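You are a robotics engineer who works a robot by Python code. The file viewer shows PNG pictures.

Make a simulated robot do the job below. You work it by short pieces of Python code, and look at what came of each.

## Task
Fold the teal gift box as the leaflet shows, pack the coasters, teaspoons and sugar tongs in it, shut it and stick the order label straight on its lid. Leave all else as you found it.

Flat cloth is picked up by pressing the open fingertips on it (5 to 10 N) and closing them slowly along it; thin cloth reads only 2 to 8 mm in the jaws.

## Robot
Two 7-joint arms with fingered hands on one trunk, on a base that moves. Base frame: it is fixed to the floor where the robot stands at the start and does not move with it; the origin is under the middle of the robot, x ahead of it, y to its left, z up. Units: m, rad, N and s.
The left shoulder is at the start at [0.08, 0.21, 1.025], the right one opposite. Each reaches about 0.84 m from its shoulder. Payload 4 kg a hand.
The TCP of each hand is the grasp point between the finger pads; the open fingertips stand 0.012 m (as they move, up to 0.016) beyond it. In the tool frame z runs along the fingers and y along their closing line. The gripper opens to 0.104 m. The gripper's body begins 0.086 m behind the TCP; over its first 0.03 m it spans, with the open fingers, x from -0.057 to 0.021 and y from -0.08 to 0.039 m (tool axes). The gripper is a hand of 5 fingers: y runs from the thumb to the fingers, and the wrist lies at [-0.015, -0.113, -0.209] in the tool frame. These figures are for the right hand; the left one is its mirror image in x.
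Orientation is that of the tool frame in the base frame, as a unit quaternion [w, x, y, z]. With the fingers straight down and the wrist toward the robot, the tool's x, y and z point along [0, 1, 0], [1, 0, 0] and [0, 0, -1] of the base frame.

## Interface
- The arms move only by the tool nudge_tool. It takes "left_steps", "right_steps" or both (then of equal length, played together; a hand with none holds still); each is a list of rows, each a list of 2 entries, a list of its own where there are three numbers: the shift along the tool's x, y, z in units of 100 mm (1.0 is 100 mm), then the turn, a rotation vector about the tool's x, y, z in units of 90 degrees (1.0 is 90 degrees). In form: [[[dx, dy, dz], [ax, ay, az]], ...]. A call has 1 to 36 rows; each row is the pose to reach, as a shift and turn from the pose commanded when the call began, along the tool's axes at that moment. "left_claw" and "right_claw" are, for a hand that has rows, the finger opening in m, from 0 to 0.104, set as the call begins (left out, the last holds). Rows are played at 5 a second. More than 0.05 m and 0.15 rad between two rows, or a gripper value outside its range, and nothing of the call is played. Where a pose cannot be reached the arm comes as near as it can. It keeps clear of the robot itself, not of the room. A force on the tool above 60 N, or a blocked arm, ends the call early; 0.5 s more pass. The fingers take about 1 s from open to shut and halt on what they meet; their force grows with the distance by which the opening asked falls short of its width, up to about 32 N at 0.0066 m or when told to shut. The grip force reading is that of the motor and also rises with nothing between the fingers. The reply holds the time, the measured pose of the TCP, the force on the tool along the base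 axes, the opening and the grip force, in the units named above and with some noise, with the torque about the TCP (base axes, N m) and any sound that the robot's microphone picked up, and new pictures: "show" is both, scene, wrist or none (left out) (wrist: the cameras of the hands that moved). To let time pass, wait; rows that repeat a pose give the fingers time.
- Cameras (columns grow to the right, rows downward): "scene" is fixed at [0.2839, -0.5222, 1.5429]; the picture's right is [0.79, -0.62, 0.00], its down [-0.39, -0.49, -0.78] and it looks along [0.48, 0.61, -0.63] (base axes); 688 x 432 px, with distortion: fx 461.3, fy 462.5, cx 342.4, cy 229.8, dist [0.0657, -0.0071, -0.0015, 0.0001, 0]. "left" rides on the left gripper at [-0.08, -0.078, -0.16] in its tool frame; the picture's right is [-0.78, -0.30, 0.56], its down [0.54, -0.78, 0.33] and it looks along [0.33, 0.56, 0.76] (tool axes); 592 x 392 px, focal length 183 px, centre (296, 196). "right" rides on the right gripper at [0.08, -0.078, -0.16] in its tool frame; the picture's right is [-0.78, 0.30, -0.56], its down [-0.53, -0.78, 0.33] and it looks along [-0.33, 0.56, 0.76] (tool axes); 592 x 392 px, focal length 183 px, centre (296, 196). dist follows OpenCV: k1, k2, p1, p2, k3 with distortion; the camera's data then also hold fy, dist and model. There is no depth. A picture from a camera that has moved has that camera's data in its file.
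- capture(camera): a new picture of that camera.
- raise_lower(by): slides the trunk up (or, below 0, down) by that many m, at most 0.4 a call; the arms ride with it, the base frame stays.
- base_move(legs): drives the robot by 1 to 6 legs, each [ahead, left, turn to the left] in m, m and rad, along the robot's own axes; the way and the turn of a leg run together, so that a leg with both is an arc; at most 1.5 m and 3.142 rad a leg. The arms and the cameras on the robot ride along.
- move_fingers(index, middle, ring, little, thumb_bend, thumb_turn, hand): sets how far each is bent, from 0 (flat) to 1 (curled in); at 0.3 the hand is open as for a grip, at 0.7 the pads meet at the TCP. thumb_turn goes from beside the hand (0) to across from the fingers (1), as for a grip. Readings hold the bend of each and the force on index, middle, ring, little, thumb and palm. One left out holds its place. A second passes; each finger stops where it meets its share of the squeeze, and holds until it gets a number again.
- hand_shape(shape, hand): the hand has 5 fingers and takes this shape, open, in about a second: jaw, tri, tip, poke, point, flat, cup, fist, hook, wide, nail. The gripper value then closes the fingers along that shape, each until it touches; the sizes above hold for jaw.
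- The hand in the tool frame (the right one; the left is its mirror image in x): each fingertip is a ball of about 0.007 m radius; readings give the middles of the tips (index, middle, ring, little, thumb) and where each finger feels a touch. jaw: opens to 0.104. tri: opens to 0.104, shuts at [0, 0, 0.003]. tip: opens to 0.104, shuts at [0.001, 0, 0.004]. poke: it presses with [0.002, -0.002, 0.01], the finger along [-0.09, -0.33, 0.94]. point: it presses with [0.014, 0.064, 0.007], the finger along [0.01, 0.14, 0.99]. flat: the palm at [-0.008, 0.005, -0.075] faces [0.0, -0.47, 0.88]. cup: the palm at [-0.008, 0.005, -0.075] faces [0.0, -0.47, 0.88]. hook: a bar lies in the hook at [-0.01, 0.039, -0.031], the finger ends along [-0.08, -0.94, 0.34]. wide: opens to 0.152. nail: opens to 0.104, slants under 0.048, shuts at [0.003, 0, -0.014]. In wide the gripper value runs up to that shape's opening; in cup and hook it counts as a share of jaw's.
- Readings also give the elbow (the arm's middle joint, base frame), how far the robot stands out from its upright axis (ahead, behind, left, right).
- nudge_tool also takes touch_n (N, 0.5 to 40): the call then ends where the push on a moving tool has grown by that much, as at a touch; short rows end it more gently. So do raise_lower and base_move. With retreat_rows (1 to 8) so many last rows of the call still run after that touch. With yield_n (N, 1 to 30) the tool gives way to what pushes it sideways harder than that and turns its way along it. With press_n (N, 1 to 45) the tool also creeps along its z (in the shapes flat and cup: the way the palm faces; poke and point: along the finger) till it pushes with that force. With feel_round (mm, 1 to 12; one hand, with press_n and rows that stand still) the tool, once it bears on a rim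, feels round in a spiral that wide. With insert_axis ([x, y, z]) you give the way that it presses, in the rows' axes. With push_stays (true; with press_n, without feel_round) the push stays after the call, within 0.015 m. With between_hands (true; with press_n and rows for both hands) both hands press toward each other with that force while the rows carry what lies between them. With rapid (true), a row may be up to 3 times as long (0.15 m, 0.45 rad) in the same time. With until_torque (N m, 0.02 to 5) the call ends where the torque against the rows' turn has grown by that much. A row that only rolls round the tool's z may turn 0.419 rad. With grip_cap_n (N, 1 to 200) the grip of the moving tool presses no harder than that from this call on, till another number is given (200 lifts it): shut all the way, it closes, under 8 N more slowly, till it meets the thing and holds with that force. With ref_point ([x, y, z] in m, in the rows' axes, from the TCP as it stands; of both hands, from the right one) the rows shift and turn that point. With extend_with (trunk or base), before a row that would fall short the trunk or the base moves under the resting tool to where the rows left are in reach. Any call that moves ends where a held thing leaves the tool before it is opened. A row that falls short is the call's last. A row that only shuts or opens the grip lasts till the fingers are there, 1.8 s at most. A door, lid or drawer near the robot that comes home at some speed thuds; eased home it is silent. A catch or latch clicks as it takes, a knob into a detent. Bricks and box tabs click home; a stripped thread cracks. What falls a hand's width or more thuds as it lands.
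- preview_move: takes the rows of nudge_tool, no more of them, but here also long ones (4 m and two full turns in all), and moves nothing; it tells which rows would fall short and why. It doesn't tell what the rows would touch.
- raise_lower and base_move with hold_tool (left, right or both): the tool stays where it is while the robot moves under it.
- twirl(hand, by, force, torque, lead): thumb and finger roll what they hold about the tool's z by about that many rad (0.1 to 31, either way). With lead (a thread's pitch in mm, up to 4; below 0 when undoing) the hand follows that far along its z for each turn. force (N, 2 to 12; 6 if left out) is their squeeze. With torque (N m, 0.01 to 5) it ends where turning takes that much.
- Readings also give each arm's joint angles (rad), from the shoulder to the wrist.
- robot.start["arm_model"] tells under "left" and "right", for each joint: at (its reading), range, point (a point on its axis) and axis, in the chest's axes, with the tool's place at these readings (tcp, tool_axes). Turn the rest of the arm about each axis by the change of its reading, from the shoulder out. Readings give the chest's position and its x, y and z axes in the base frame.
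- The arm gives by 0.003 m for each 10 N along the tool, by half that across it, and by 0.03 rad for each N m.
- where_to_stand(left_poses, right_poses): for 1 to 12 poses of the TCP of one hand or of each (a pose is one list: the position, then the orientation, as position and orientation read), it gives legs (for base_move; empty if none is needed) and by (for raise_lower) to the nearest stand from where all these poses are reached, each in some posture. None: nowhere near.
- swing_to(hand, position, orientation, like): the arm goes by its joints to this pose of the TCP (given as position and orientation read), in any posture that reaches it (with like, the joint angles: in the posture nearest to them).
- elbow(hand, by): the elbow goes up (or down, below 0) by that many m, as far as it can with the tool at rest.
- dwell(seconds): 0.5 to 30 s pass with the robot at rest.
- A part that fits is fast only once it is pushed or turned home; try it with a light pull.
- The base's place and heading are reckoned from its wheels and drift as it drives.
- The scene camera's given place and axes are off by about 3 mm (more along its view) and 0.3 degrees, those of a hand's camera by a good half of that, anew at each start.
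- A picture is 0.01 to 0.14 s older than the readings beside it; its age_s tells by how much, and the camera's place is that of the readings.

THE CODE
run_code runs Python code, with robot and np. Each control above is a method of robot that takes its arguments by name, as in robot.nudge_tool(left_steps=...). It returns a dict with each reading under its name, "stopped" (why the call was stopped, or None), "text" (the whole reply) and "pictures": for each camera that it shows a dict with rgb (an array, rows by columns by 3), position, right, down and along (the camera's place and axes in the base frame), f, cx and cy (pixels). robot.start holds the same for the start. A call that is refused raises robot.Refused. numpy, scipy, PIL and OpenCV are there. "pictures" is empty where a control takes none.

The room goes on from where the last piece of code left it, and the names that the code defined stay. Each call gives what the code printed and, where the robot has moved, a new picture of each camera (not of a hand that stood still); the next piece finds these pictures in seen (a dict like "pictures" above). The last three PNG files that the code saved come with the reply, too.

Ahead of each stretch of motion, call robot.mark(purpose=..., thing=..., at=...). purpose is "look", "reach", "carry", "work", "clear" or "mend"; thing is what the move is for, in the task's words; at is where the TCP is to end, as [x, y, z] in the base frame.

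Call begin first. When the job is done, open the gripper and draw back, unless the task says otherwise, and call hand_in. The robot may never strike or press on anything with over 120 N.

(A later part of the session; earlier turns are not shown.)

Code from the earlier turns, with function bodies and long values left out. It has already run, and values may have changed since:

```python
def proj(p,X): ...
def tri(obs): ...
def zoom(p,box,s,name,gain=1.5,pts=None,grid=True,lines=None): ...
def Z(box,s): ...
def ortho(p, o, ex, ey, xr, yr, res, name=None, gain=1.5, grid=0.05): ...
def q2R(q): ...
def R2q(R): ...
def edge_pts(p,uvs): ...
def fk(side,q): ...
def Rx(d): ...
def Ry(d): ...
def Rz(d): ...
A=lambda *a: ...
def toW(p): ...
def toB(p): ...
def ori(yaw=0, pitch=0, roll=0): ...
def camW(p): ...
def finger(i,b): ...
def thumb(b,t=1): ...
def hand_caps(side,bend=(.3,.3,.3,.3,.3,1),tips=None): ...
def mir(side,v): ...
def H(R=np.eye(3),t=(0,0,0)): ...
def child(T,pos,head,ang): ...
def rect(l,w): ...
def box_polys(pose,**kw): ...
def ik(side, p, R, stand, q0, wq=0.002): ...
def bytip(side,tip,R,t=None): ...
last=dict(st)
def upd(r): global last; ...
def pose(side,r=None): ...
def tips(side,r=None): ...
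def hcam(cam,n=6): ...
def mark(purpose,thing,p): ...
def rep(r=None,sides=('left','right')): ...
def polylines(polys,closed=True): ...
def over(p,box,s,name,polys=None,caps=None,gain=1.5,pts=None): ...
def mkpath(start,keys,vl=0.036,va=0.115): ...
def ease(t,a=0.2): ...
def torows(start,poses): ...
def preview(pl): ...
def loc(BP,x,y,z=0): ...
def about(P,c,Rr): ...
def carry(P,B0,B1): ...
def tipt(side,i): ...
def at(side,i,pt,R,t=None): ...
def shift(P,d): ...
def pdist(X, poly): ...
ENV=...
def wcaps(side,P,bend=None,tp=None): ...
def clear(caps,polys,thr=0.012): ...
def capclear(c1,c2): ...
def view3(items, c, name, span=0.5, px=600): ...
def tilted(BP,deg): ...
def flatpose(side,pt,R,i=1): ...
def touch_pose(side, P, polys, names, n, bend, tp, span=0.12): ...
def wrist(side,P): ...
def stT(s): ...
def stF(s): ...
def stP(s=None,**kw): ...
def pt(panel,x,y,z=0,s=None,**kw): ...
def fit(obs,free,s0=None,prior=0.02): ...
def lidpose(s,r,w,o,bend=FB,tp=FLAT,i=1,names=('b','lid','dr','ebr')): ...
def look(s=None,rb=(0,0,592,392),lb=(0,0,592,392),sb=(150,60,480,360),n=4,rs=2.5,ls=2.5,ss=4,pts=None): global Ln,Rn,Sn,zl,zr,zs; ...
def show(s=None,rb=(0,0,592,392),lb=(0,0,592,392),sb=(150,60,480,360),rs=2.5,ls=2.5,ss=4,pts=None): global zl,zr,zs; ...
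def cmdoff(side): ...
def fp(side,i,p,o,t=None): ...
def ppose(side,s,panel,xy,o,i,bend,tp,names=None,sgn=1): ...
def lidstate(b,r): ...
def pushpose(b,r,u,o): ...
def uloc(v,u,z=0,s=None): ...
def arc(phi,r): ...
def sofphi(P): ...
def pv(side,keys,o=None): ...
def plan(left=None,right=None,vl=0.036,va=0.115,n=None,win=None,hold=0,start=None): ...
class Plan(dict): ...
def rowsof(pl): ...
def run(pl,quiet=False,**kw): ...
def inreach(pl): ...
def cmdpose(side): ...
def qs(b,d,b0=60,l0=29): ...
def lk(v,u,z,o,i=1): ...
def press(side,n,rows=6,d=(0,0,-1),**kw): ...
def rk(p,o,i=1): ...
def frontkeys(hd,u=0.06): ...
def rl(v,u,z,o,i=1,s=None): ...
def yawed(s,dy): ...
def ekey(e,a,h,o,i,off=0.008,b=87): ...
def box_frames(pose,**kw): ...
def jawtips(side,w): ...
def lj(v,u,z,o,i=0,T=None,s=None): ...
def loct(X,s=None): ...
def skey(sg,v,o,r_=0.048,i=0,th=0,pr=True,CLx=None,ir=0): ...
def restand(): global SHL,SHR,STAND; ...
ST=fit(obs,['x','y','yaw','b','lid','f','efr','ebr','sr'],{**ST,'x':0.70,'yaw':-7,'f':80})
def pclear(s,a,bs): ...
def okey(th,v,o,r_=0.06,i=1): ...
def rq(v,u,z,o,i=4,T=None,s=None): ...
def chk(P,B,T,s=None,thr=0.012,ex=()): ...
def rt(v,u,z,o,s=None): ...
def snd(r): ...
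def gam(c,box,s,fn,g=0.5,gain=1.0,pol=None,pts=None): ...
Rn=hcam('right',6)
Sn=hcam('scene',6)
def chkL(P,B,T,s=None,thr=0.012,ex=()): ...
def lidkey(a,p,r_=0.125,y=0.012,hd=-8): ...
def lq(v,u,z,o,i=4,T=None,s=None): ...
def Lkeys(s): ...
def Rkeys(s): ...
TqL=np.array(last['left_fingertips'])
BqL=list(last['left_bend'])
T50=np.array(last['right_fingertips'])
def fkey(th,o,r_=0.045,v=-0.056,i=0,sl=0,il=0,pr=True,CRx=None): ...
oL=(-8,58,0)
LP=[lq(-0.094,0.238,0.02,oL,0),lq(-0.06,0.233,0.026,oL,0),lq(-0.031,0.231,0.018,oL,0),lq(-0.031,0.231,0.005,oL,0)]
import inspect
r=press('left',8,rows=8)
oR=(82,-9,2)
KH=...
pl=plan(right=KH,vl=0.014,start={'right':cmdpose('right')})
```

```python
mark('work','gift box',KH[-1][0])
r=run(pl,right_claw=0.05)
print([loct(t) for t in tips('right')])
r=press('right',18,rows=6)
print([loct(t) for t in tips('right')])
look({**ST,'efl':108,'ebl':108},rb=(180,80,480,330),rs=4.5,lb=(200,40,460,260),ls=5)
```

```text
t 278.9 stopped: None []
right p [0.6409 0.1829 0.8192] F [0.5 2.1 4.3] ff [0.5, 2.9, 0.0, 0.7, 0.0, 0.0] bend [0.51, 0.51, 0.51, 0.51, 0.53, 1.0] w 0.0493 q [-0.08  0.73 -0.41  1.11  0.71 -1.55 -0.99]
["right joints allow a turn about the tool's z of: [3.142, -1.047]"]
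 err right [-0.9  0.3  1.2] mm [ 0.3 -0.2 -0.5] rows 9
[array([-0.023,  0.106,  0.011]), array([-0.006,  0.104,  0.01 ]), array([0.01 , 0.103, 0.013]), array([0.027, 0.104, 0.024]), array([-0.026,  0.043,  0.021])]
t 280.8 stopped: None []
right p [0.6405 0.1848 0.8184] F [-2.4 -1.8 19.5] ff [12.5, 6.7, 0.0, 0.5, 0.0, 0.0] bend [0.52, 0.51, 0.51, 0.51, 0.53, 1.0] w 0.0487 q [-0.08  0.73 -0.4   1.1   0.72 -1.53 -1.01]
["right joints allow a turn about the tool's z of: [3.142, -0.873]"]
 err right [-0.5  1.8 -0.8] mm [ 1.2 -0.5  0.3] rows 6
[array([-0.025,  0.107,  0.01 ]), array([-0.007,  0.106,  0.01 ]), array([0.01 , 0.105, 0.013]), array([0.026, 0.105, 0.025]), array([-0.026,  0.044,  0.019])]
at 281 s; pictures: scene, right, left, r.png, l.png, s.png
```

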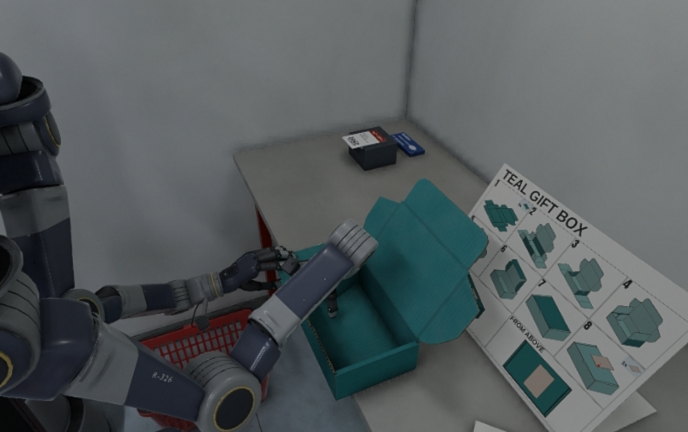

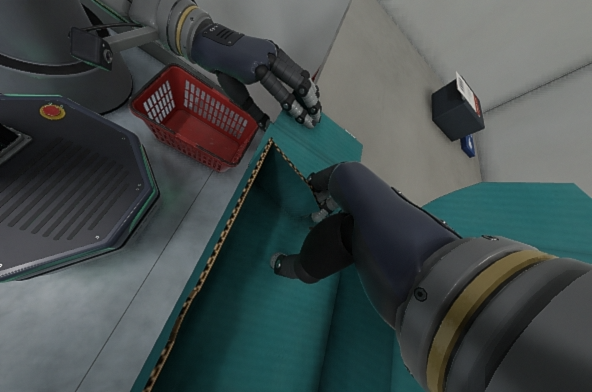

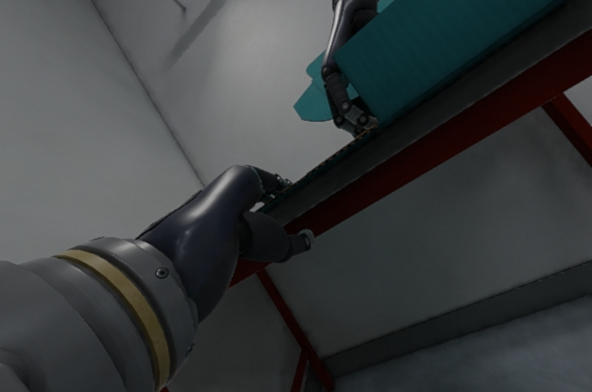

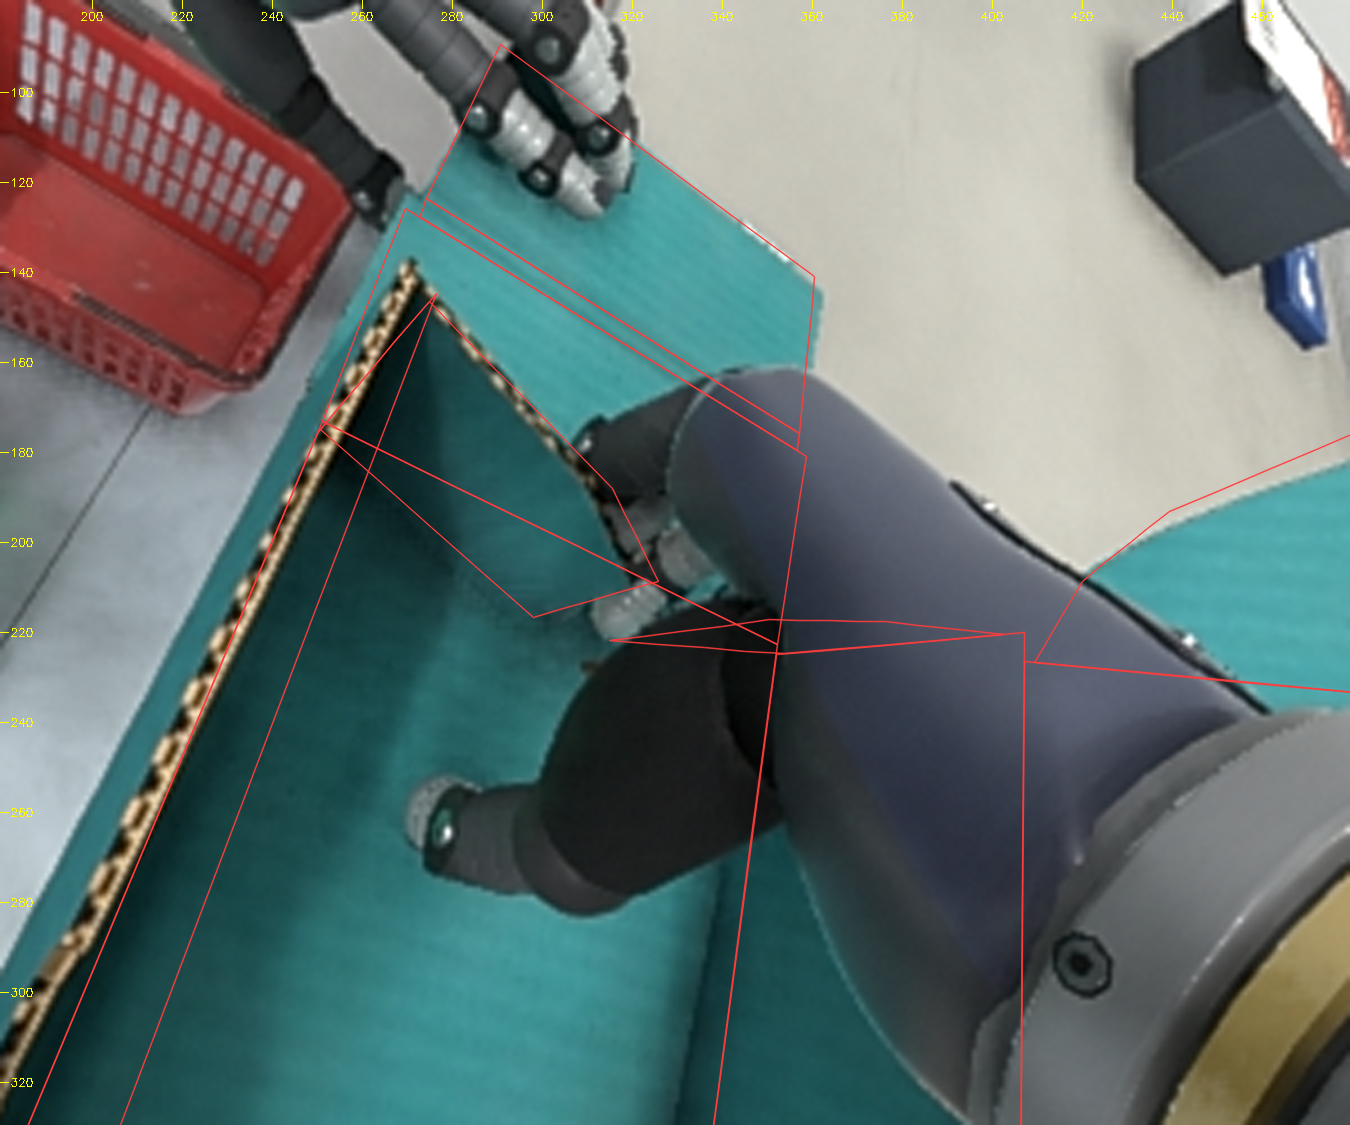

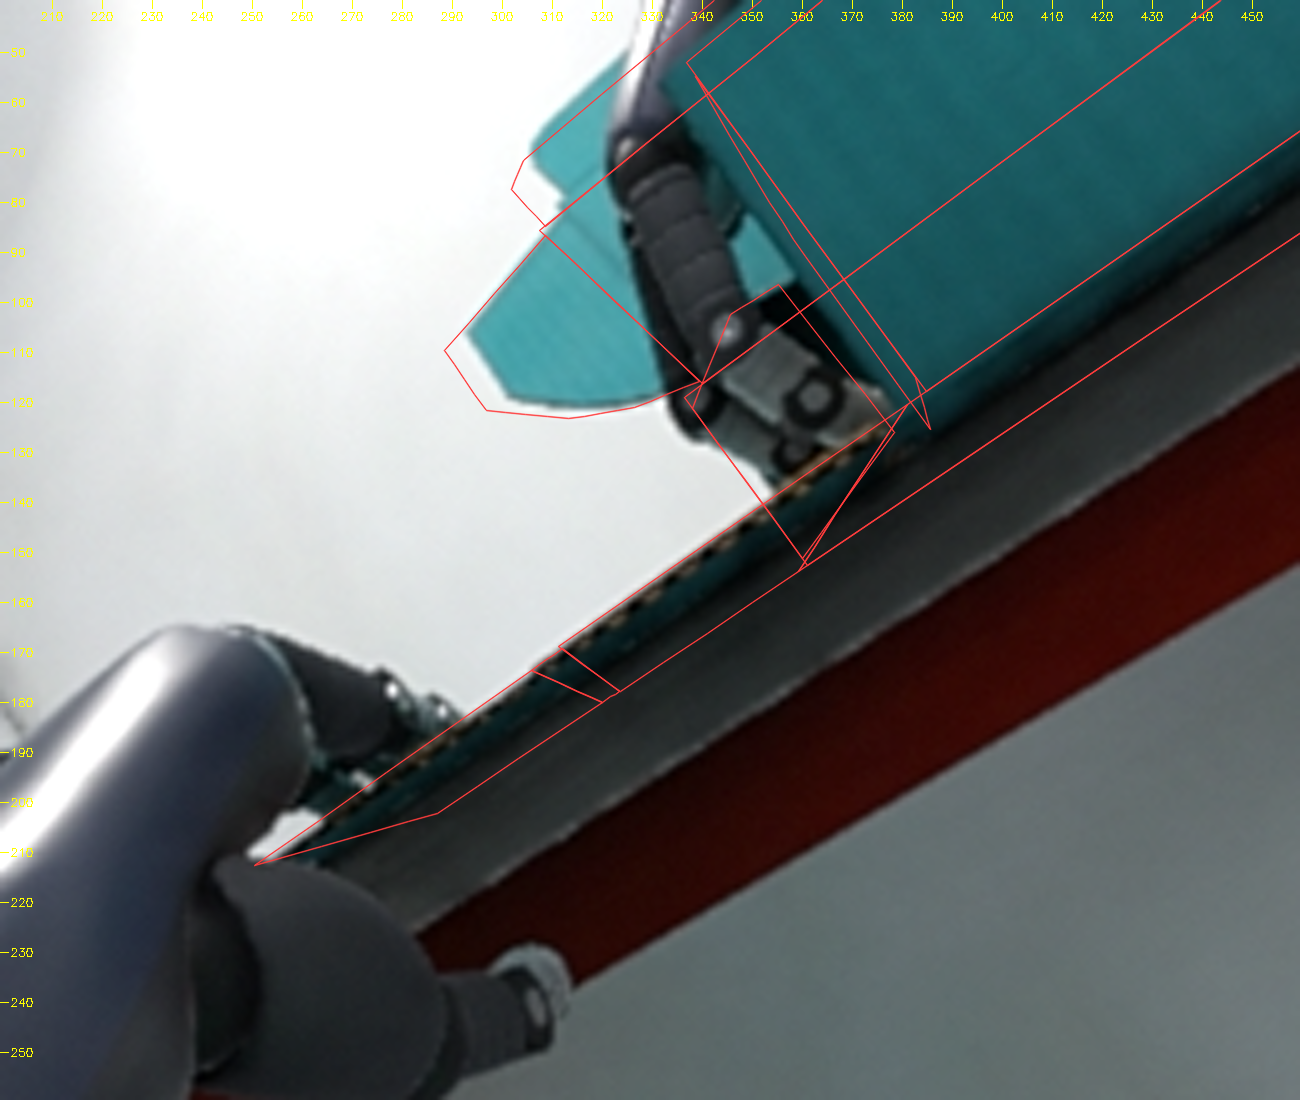

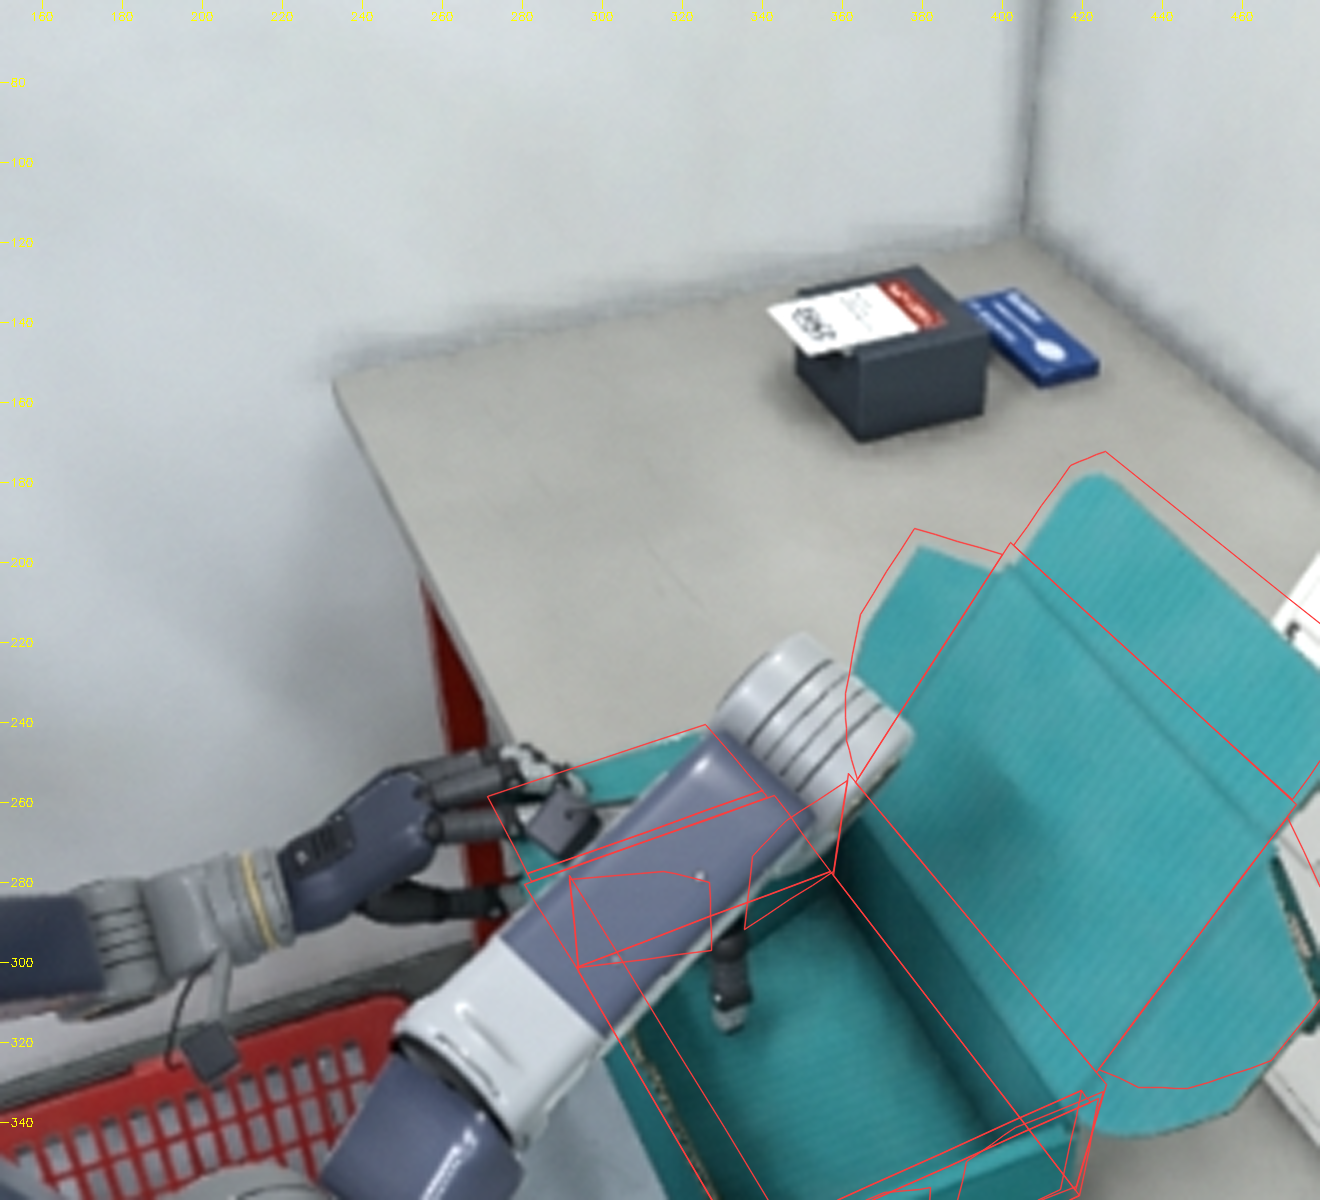

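```python
S1={**ST,'efl':108,'ebl':108}
gam(Sn,(290,160,510,410),5,'s.png',g=0.6,gain=1.3,pol=stP(S1))
gam(Rn,(120,90,400,392),4,'r.png',g=0.6,gain=1.3,pol=stP(S1))
for k in ['floor','f','b','lid','tuck','dl','dr','efl','ebl','ol','il','orr','ir','sr']:
    print(k,np.round(stF(ST)[k][1],4).tolist())
```

```text
floor [[-0.078, -0.122], [0.078, -0.122], [0.078, 0.122], [-0.078, 0.122]]
f [[0.0, -0.1185], [0.072, -0.1185], [0.072, 0.1185], [0.0, 0.1185]]
b [[0.0, -0.1185], [0.074, -0.1185], [0.074, 0.1185], [0.0, 0.1185]]
lid [[0.0, -0.111], [0.155, -0.111], [0.155, 0.111], [0.0, 0.111]]
tuck [[0.0, -0.108], [0.05, -0.106], [0.066, -0.092], [0.066, 0.092], [0.05, 0.106], [0.0, 0.108]]
dl [[0.0, -0.002], [0.022, -0.012], [0.042, -0.03], [0.065, -0.068], [0.065, -0.125], [0.0, -0.148]]
dr [[0.0, 0.002], [0.022, 0.012], [0.042, 0.03], [0.065, 0.068], [0.065, 0.125], [0.0, 0.148]]
efl [[0.0, 0.003], [0.072, 0.003], [0.072, 0.055], [0.048, 0.067], [0.0, 0.069]]
ebl [[0.0, -0.003], [0.072, -0.003], [0.072, -0.055], [0.048, -0.067], [0.0, -0.069]]
ol [[0.0, -0.078], [0.071, -0.0795], [0.071, 0.0795], [0.0, 0.078]]
il [[0.0, -0.075], [0.071, -0.072], [0.071, 0.072], [0.0, 0.075]]
orr [[0.0, -0.078], [0.071, -0.0795], [0.071, 0.0795], [0.0, 0.078]]
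ir [[0.0, -0.075], [0.071, -0.072], [0.071, 0.072], [0.0, 0.075]]
sr [[0.0, -0.075], [0.007, -0.075], [0.007, 0.075], [0.0, 0.075]]
at 281 s; pictures: s.png, r.png
```

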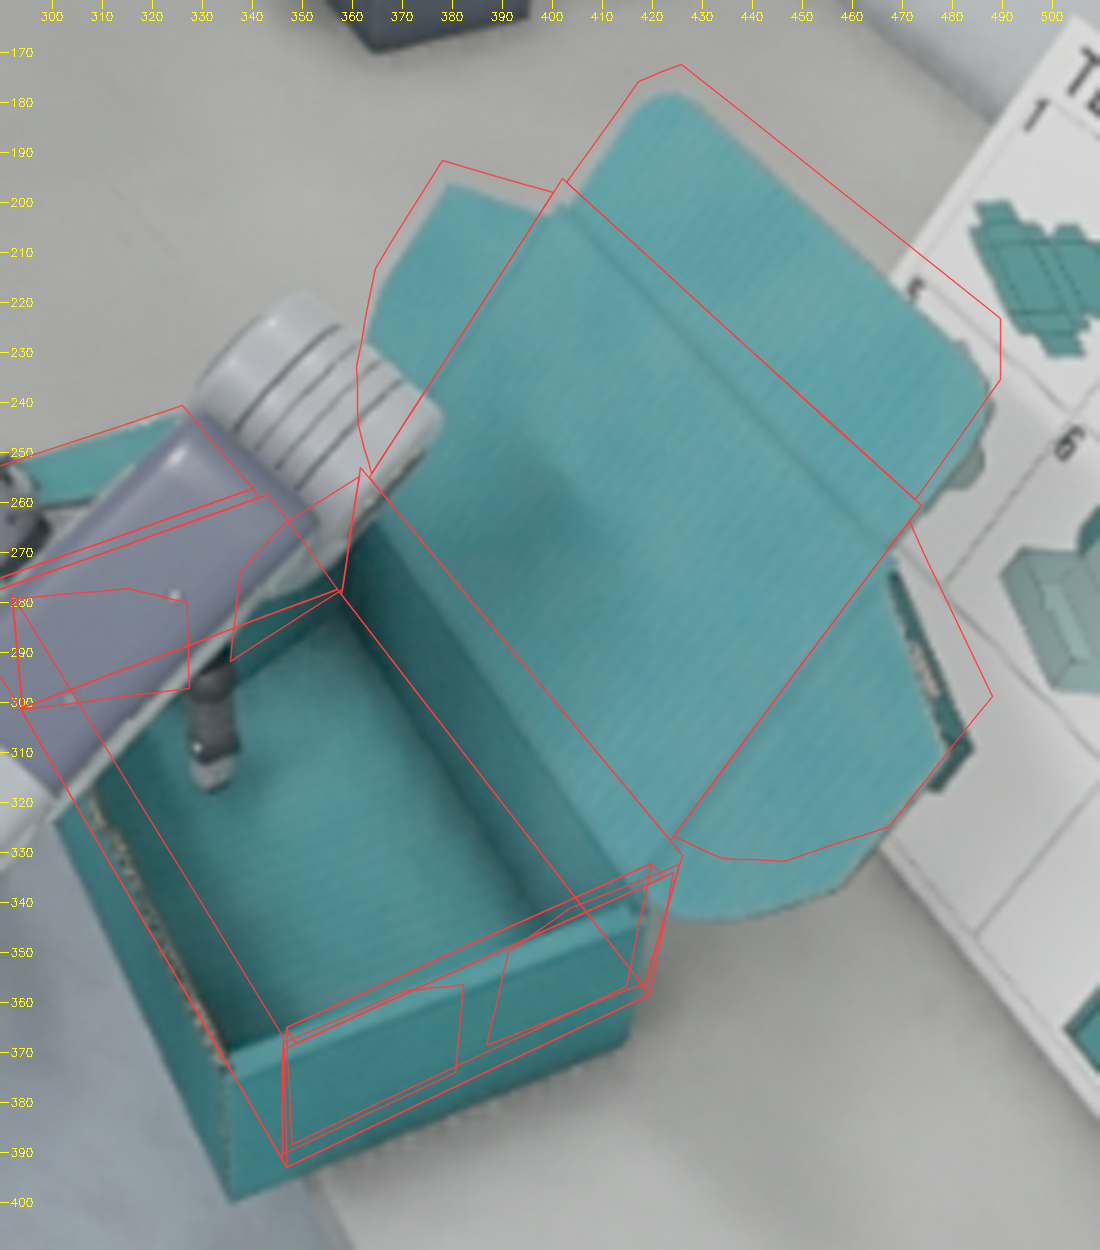

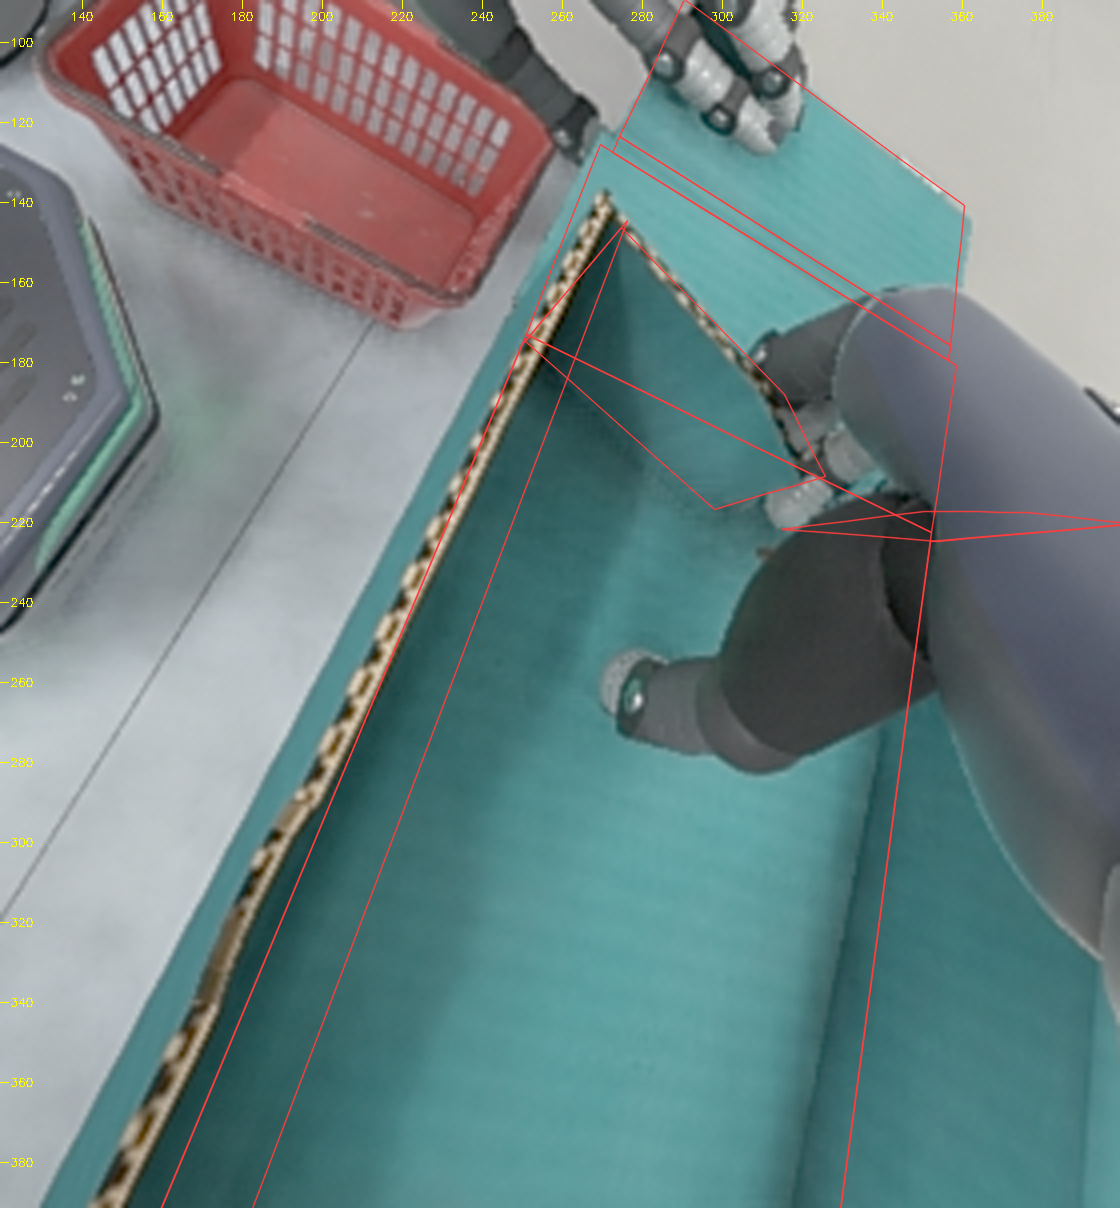

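```python
def nearobs(cam,pn,uv,s=None):
    s=s or ST; T,poly=stF(s)[pn][:2]; X=np.array([T[:3,:3]@A(a,b,0)+T[:3,3] for a,b in poly]); d=np.linalg.norm(proj(cam,X)-A(*uv),axis=1); i=int(np.argmin(d)); return (cam,pn,tuple(poly[i]),A(*uv))
obs=[nearobs(Sn,'floor',(336,399.5)),nearobs(Sn,'floor',(414.5,368)),nearobs(Sn,'orr',(335.5,373.5)),nearobs(Sn,'orr',(418,343)),nearobs(Sn,'lid',(402,201)),nearobs(Sn,'lid',(469,271)),nearobs(Sn,'dl',(379.3,196.3)),nearobs(Rn,'f',(271,139)),nearobs(Rn,'il',(362.5,144)),nearobs(Rn,'floor',(248.5,167))]
print([o[1:3] for o in obs])
S2=fit(obs,['x','y','yaw','lid','f'],S1)
gam(Sn,(260,160,510,410),4.5,'s.png',g=0.6,gain=1.3,pol=stP(S2))
gam(Rn,(120,90,400,392),4,'r.png',g=0.6,gain=1.3,pol=stP(S2))
```

```text
[('floor', (-0.078, -0.122)), ('floor', (0.078, -0.122)), ('orr', (0.071, -0.0795)), ('orr', (0.071, 0.0795)), ('lid', (0.155, 0.111)), ('lid', (0.155, -0.111)), ('dl', (0.065, -0.125)), ('f', (0.072, -0.1185)), ('il', (0.071, -0.072)), ('floor', (-0.078, 0.122))]
{'x': 0.6543, 'y': 0.1055, 'yaw': -0.0, 'lid': -27.3, 'f': 89.8}
res [2.3 2.4 1.  1.3 1.6 1.3 1.5 0.8 2.4 3.4]
at 281 s; pictures: s.png, r.png
```

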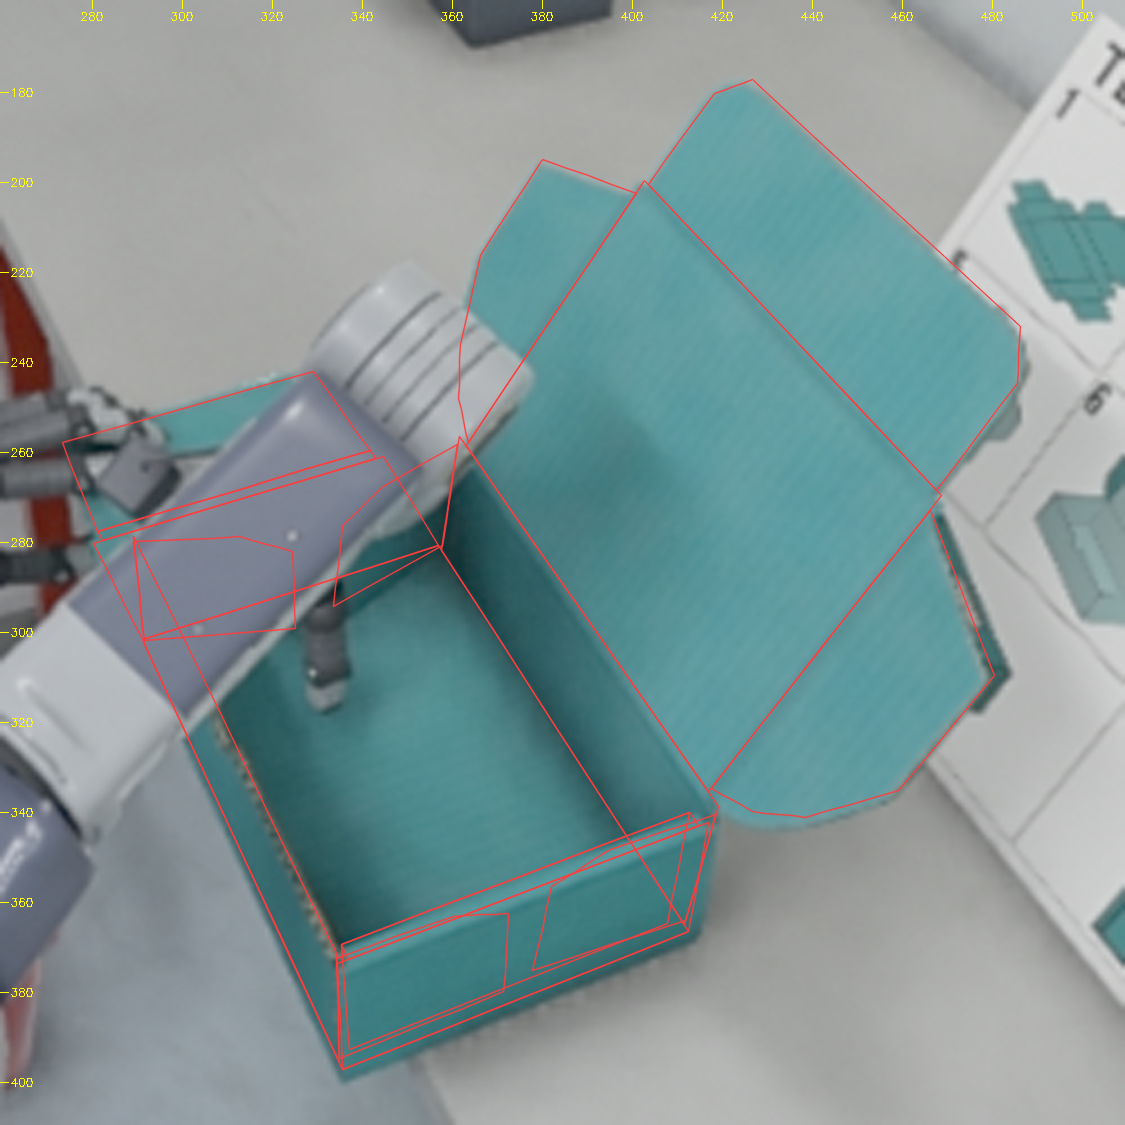

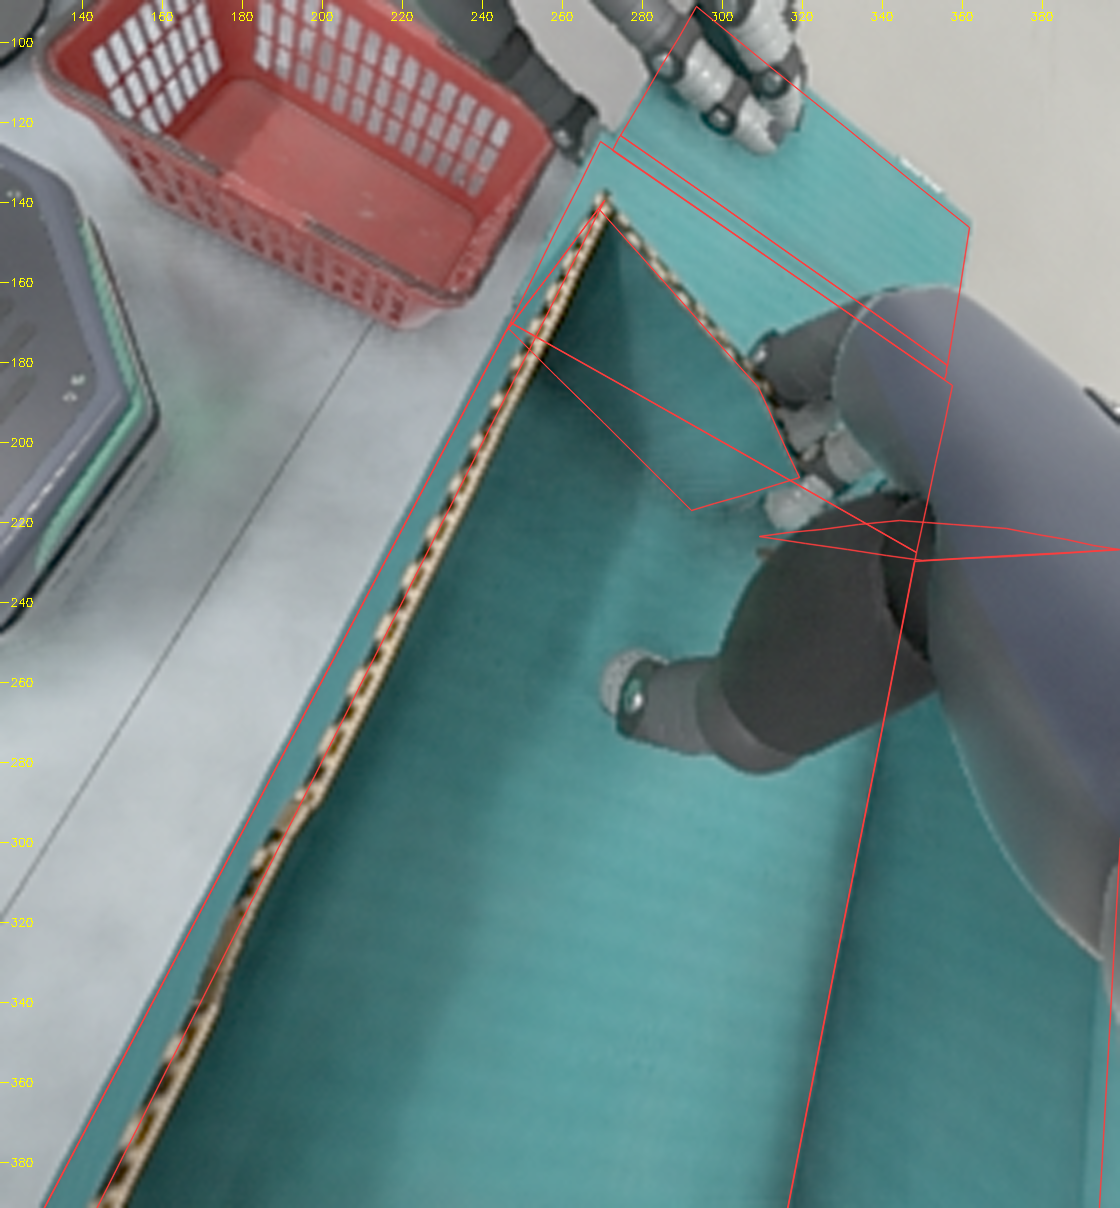

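```python
ST=S2
print([loct(t) for t in tips('right')]); print([loct(t) for t in tips('left')])
CRS=wcaps('right',pose('right'))
print(BqL,np.round(TqL,3).tolist(), np.round(last['left_fingertips'],3).tolist())
K0=fkey(0,(-13,60,0),0.035,-0.063)
K1=fkey(15,(-26,61,0),.037,-.060);K2=fkey(30,(-40,62,0),.04,-.057);K3=fkey(45,(-56,61,0),.043,-.052);K4=fkey(52,(-62,60,0),.044,-.050)
for K in (K0,K1,K2,K3,K4): print([loct(K[0]+K[1]@t).tolist() for t in TqL])
print(list(ENV))
```

```text
[array([-0.019,  0.109,  0.01 ]), array([-0.001,  0.11 ,  0.01 ]), array([0.016, 0.11 , 0.013]), array([0.032, 0.112, 0.025]), array([-0.016,  0.047,  0.019])]
[array([-0.033,  0.231,  0.009]), array([-0.028,  0.248,  0.008]), array([-0.032,  0.264,  0.01 ]), array([-0.049,  0.28 ,  0.018]), array([-0.068,  0.236, -0.05 ])]
[0.33, 0.3, 0.3, 0.3, 0.72, 1.0] [[-0.005, 0.056, 0.003], [0.011, 0.059, 0.002], [0.027, 0.06, -0.0], [0.042, 0.057, -0.019], [-0.003, -0.009, 0.003]] [[-0.005, 0.059, 0.002], [0.012, 0.06, 0.006], [0.028, 0.06, 0.0], [0.042, 0.057, -0.019], [-0.003, -0.009, 0.003]]
0 0 f2/il [0.071 0.072] [-0.063  0.235 -0.015] [-0.095  0.245 -0.071] [0.33 0.42 0.75] {'f2/il': 0, 'f1/il': 1, 'f0/il': 6, 'f2/tedge': 6, 'f1/tedge': 8} (np.float64(0.122), 'f0/f0')
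15 0 f1/il [0.063 0.073] [-0.06   0.235  0.022] [-0.088  0.251 -0.035] [0.36 0.48 0.78] {'f1/il': 0, 'f0/il': 0, 'f2/il': 4} (np.float64(0.114), 'f0/f0')
30 0 f0/il [0.04  0.057] [-0.057  0.228  0.054] [-0.079  0.249 -0.003] [0.41 0.52 0.8 ] {'f0/il': 0, 'f1/il': 3} (np.float64(0.102), 'f0/palm')
45 0 f0/il [0.043 0.052] [-0.052  0.213  0.082] [-0.068  0.24   0.025] [0.47 0.55 0.84] {'f0/il': 0, 'f1/il': 4} (np.float64(0.081), 'f0/palm')
52 0 f0/il [0.044 0.05 ] [-0.05   0.203  0.093] [-0.064  0.233  0.037] [0.5  0.55 0.85] {'f0/il': 0, 'f1/il': 3} (np.float64(0.071), 'f0/palm')
[[-0.063, 0.235, -0.015], [-0.058, 0.251, -0.012], [-0.056, 0.267, -0.01], [-0.07, 0.285, -0.003], [-0.095, 0.245, -0.071]]
[[-0.06, 0.235, 0.022], [-0.052, 0.25, 0.025], [-0.046, 0.265, 0.027], [-0.056, 0.286, 0.034], [-0.088, 0.251, -0.035]]
[[-0.057, 0.228, 0.054], [-0.046, 0.24, 0.057], [-0.037, 0.253, 0.059], [-0.041, 0.276, 0.065], [-0.079, 0.249, -0.003]]
[[-0.052, 0.213, 0.082], [-0.038, 0.221, 0.085], [-0.025, 0.231, 0.087], [-0.023, 0.254, 0.093], [-0.068, 0.24, 0.025]]
[[-0.05, 0.203, 0.093], [-0.035, 0.209, 0.096], [-0.022, 0.219, 0.098], [-0.017, 0.241, 0.105], [-0.064, 0.233, 0.037]]
['table', 'tedge', 'leaf', 'disp', 'wallL']
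at 281 s; pictures: none, as the robot has not moved
```

```python
KL=[lq(-0.045,0.232,0.019,(-9,58,0),0),lq(-0.085,0.234,0.018,(-10,59,0),0),lq(-0.098,0.235,0.004,(-11,59,0),0),lq(-0.094,0.235,-0.017,(-12,60,0),0),lq(-0.066,0.235,-0.019,(-13,60,0),0),K0,K1,K2]
pl=plan(left=KL,vl=0.018,start={'left':cmdpose('left')})
print(len(pl['left']))
for P in pl['left'][:14]: print(loct(P[0]+P[1]@TqL[0]),chkL(P,BqL,TqL,ST,0.006))
assert inreach(pl)
mark('work','gift box',KL[-1][0])
r=run(pl,touch_n=None) if False else run(pl)
print([loct(t) for t in tips('left')])
look({**ST,'ol':30},rb=(180,40,480,300),rs=4.5,lb=(160,20,460,260),ls=4.5,sb=(220,160,500,410),ss=4.5)
```

```text
15
[-0.033  0.234  0.002] {'f0/il': -6, 'f0/table': -5, 'f1/il': -3, 'f0/tedge': -2, 'f1/table': -2, 'f2/il': 0, 'f2/table': 1, 'f1/tedge': 1, 'f2/tedge': 2}
[-0.037  0.233  0.012] {'f0/il': 4, 'f0/table': 5}
[-0.047  0.232  0.019] {}
[-0.065  0.233  0.019] {}
[-0.084  0.234  0.018] {}
[-0.098  0.235  0.006] {}
[-0.096  0.235 -0.013] {}
[-0.085  0.235 -0.018] {}
[-0.066  0.235 -0.019] {'f2/il': 4, 'f1/il': 6}
[-0.061  0.235 -0.002] {'f0/il': -7, 'f1/il': -7, 'f2/il': -5, 'f2/table': 2, 'f2/tedge': 2, 'f1/table': 5, 'f1/tedge': 5}
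[-0.06   0.236  0.016] {}
[-0.059  0.234  0.032] {}
[-0.058  0.231  0.045] {}
[-0.057  0.229  0.052] {'th/il': 2}
t 284.3 stopped: None []
left p [0.5786 0.3548 0.8061] F [-0.6  0.8  0. ] ff [1.1, 0.0, 0.1, 0.0, 0.1, 0.0] bend [0.33, 0.3, 0.3, 0.3, 0.72, 1.0] w 0.0488 q [ 1.28 -0.13 -0.56  1.3   1.7  -1.45 -1.98]
["left joints allow a turn about the tool's z of: [1.745, -2.967]"]
 err left [ 0.  -0.9 -0.2] mm [0.4 0.7 0.8] rows 15
[array([-0.056,  0.226,  0.052]), array([-0.044,  0.237,  0.055]), array([-0.035,  0.252,  0.058]), array([-0.04 ,  0.275,  0.065]), array([-0.079,  0.248, -0.004])]
at 284 s; pictures: scene, right, left, r.png, l.png, s.png
```

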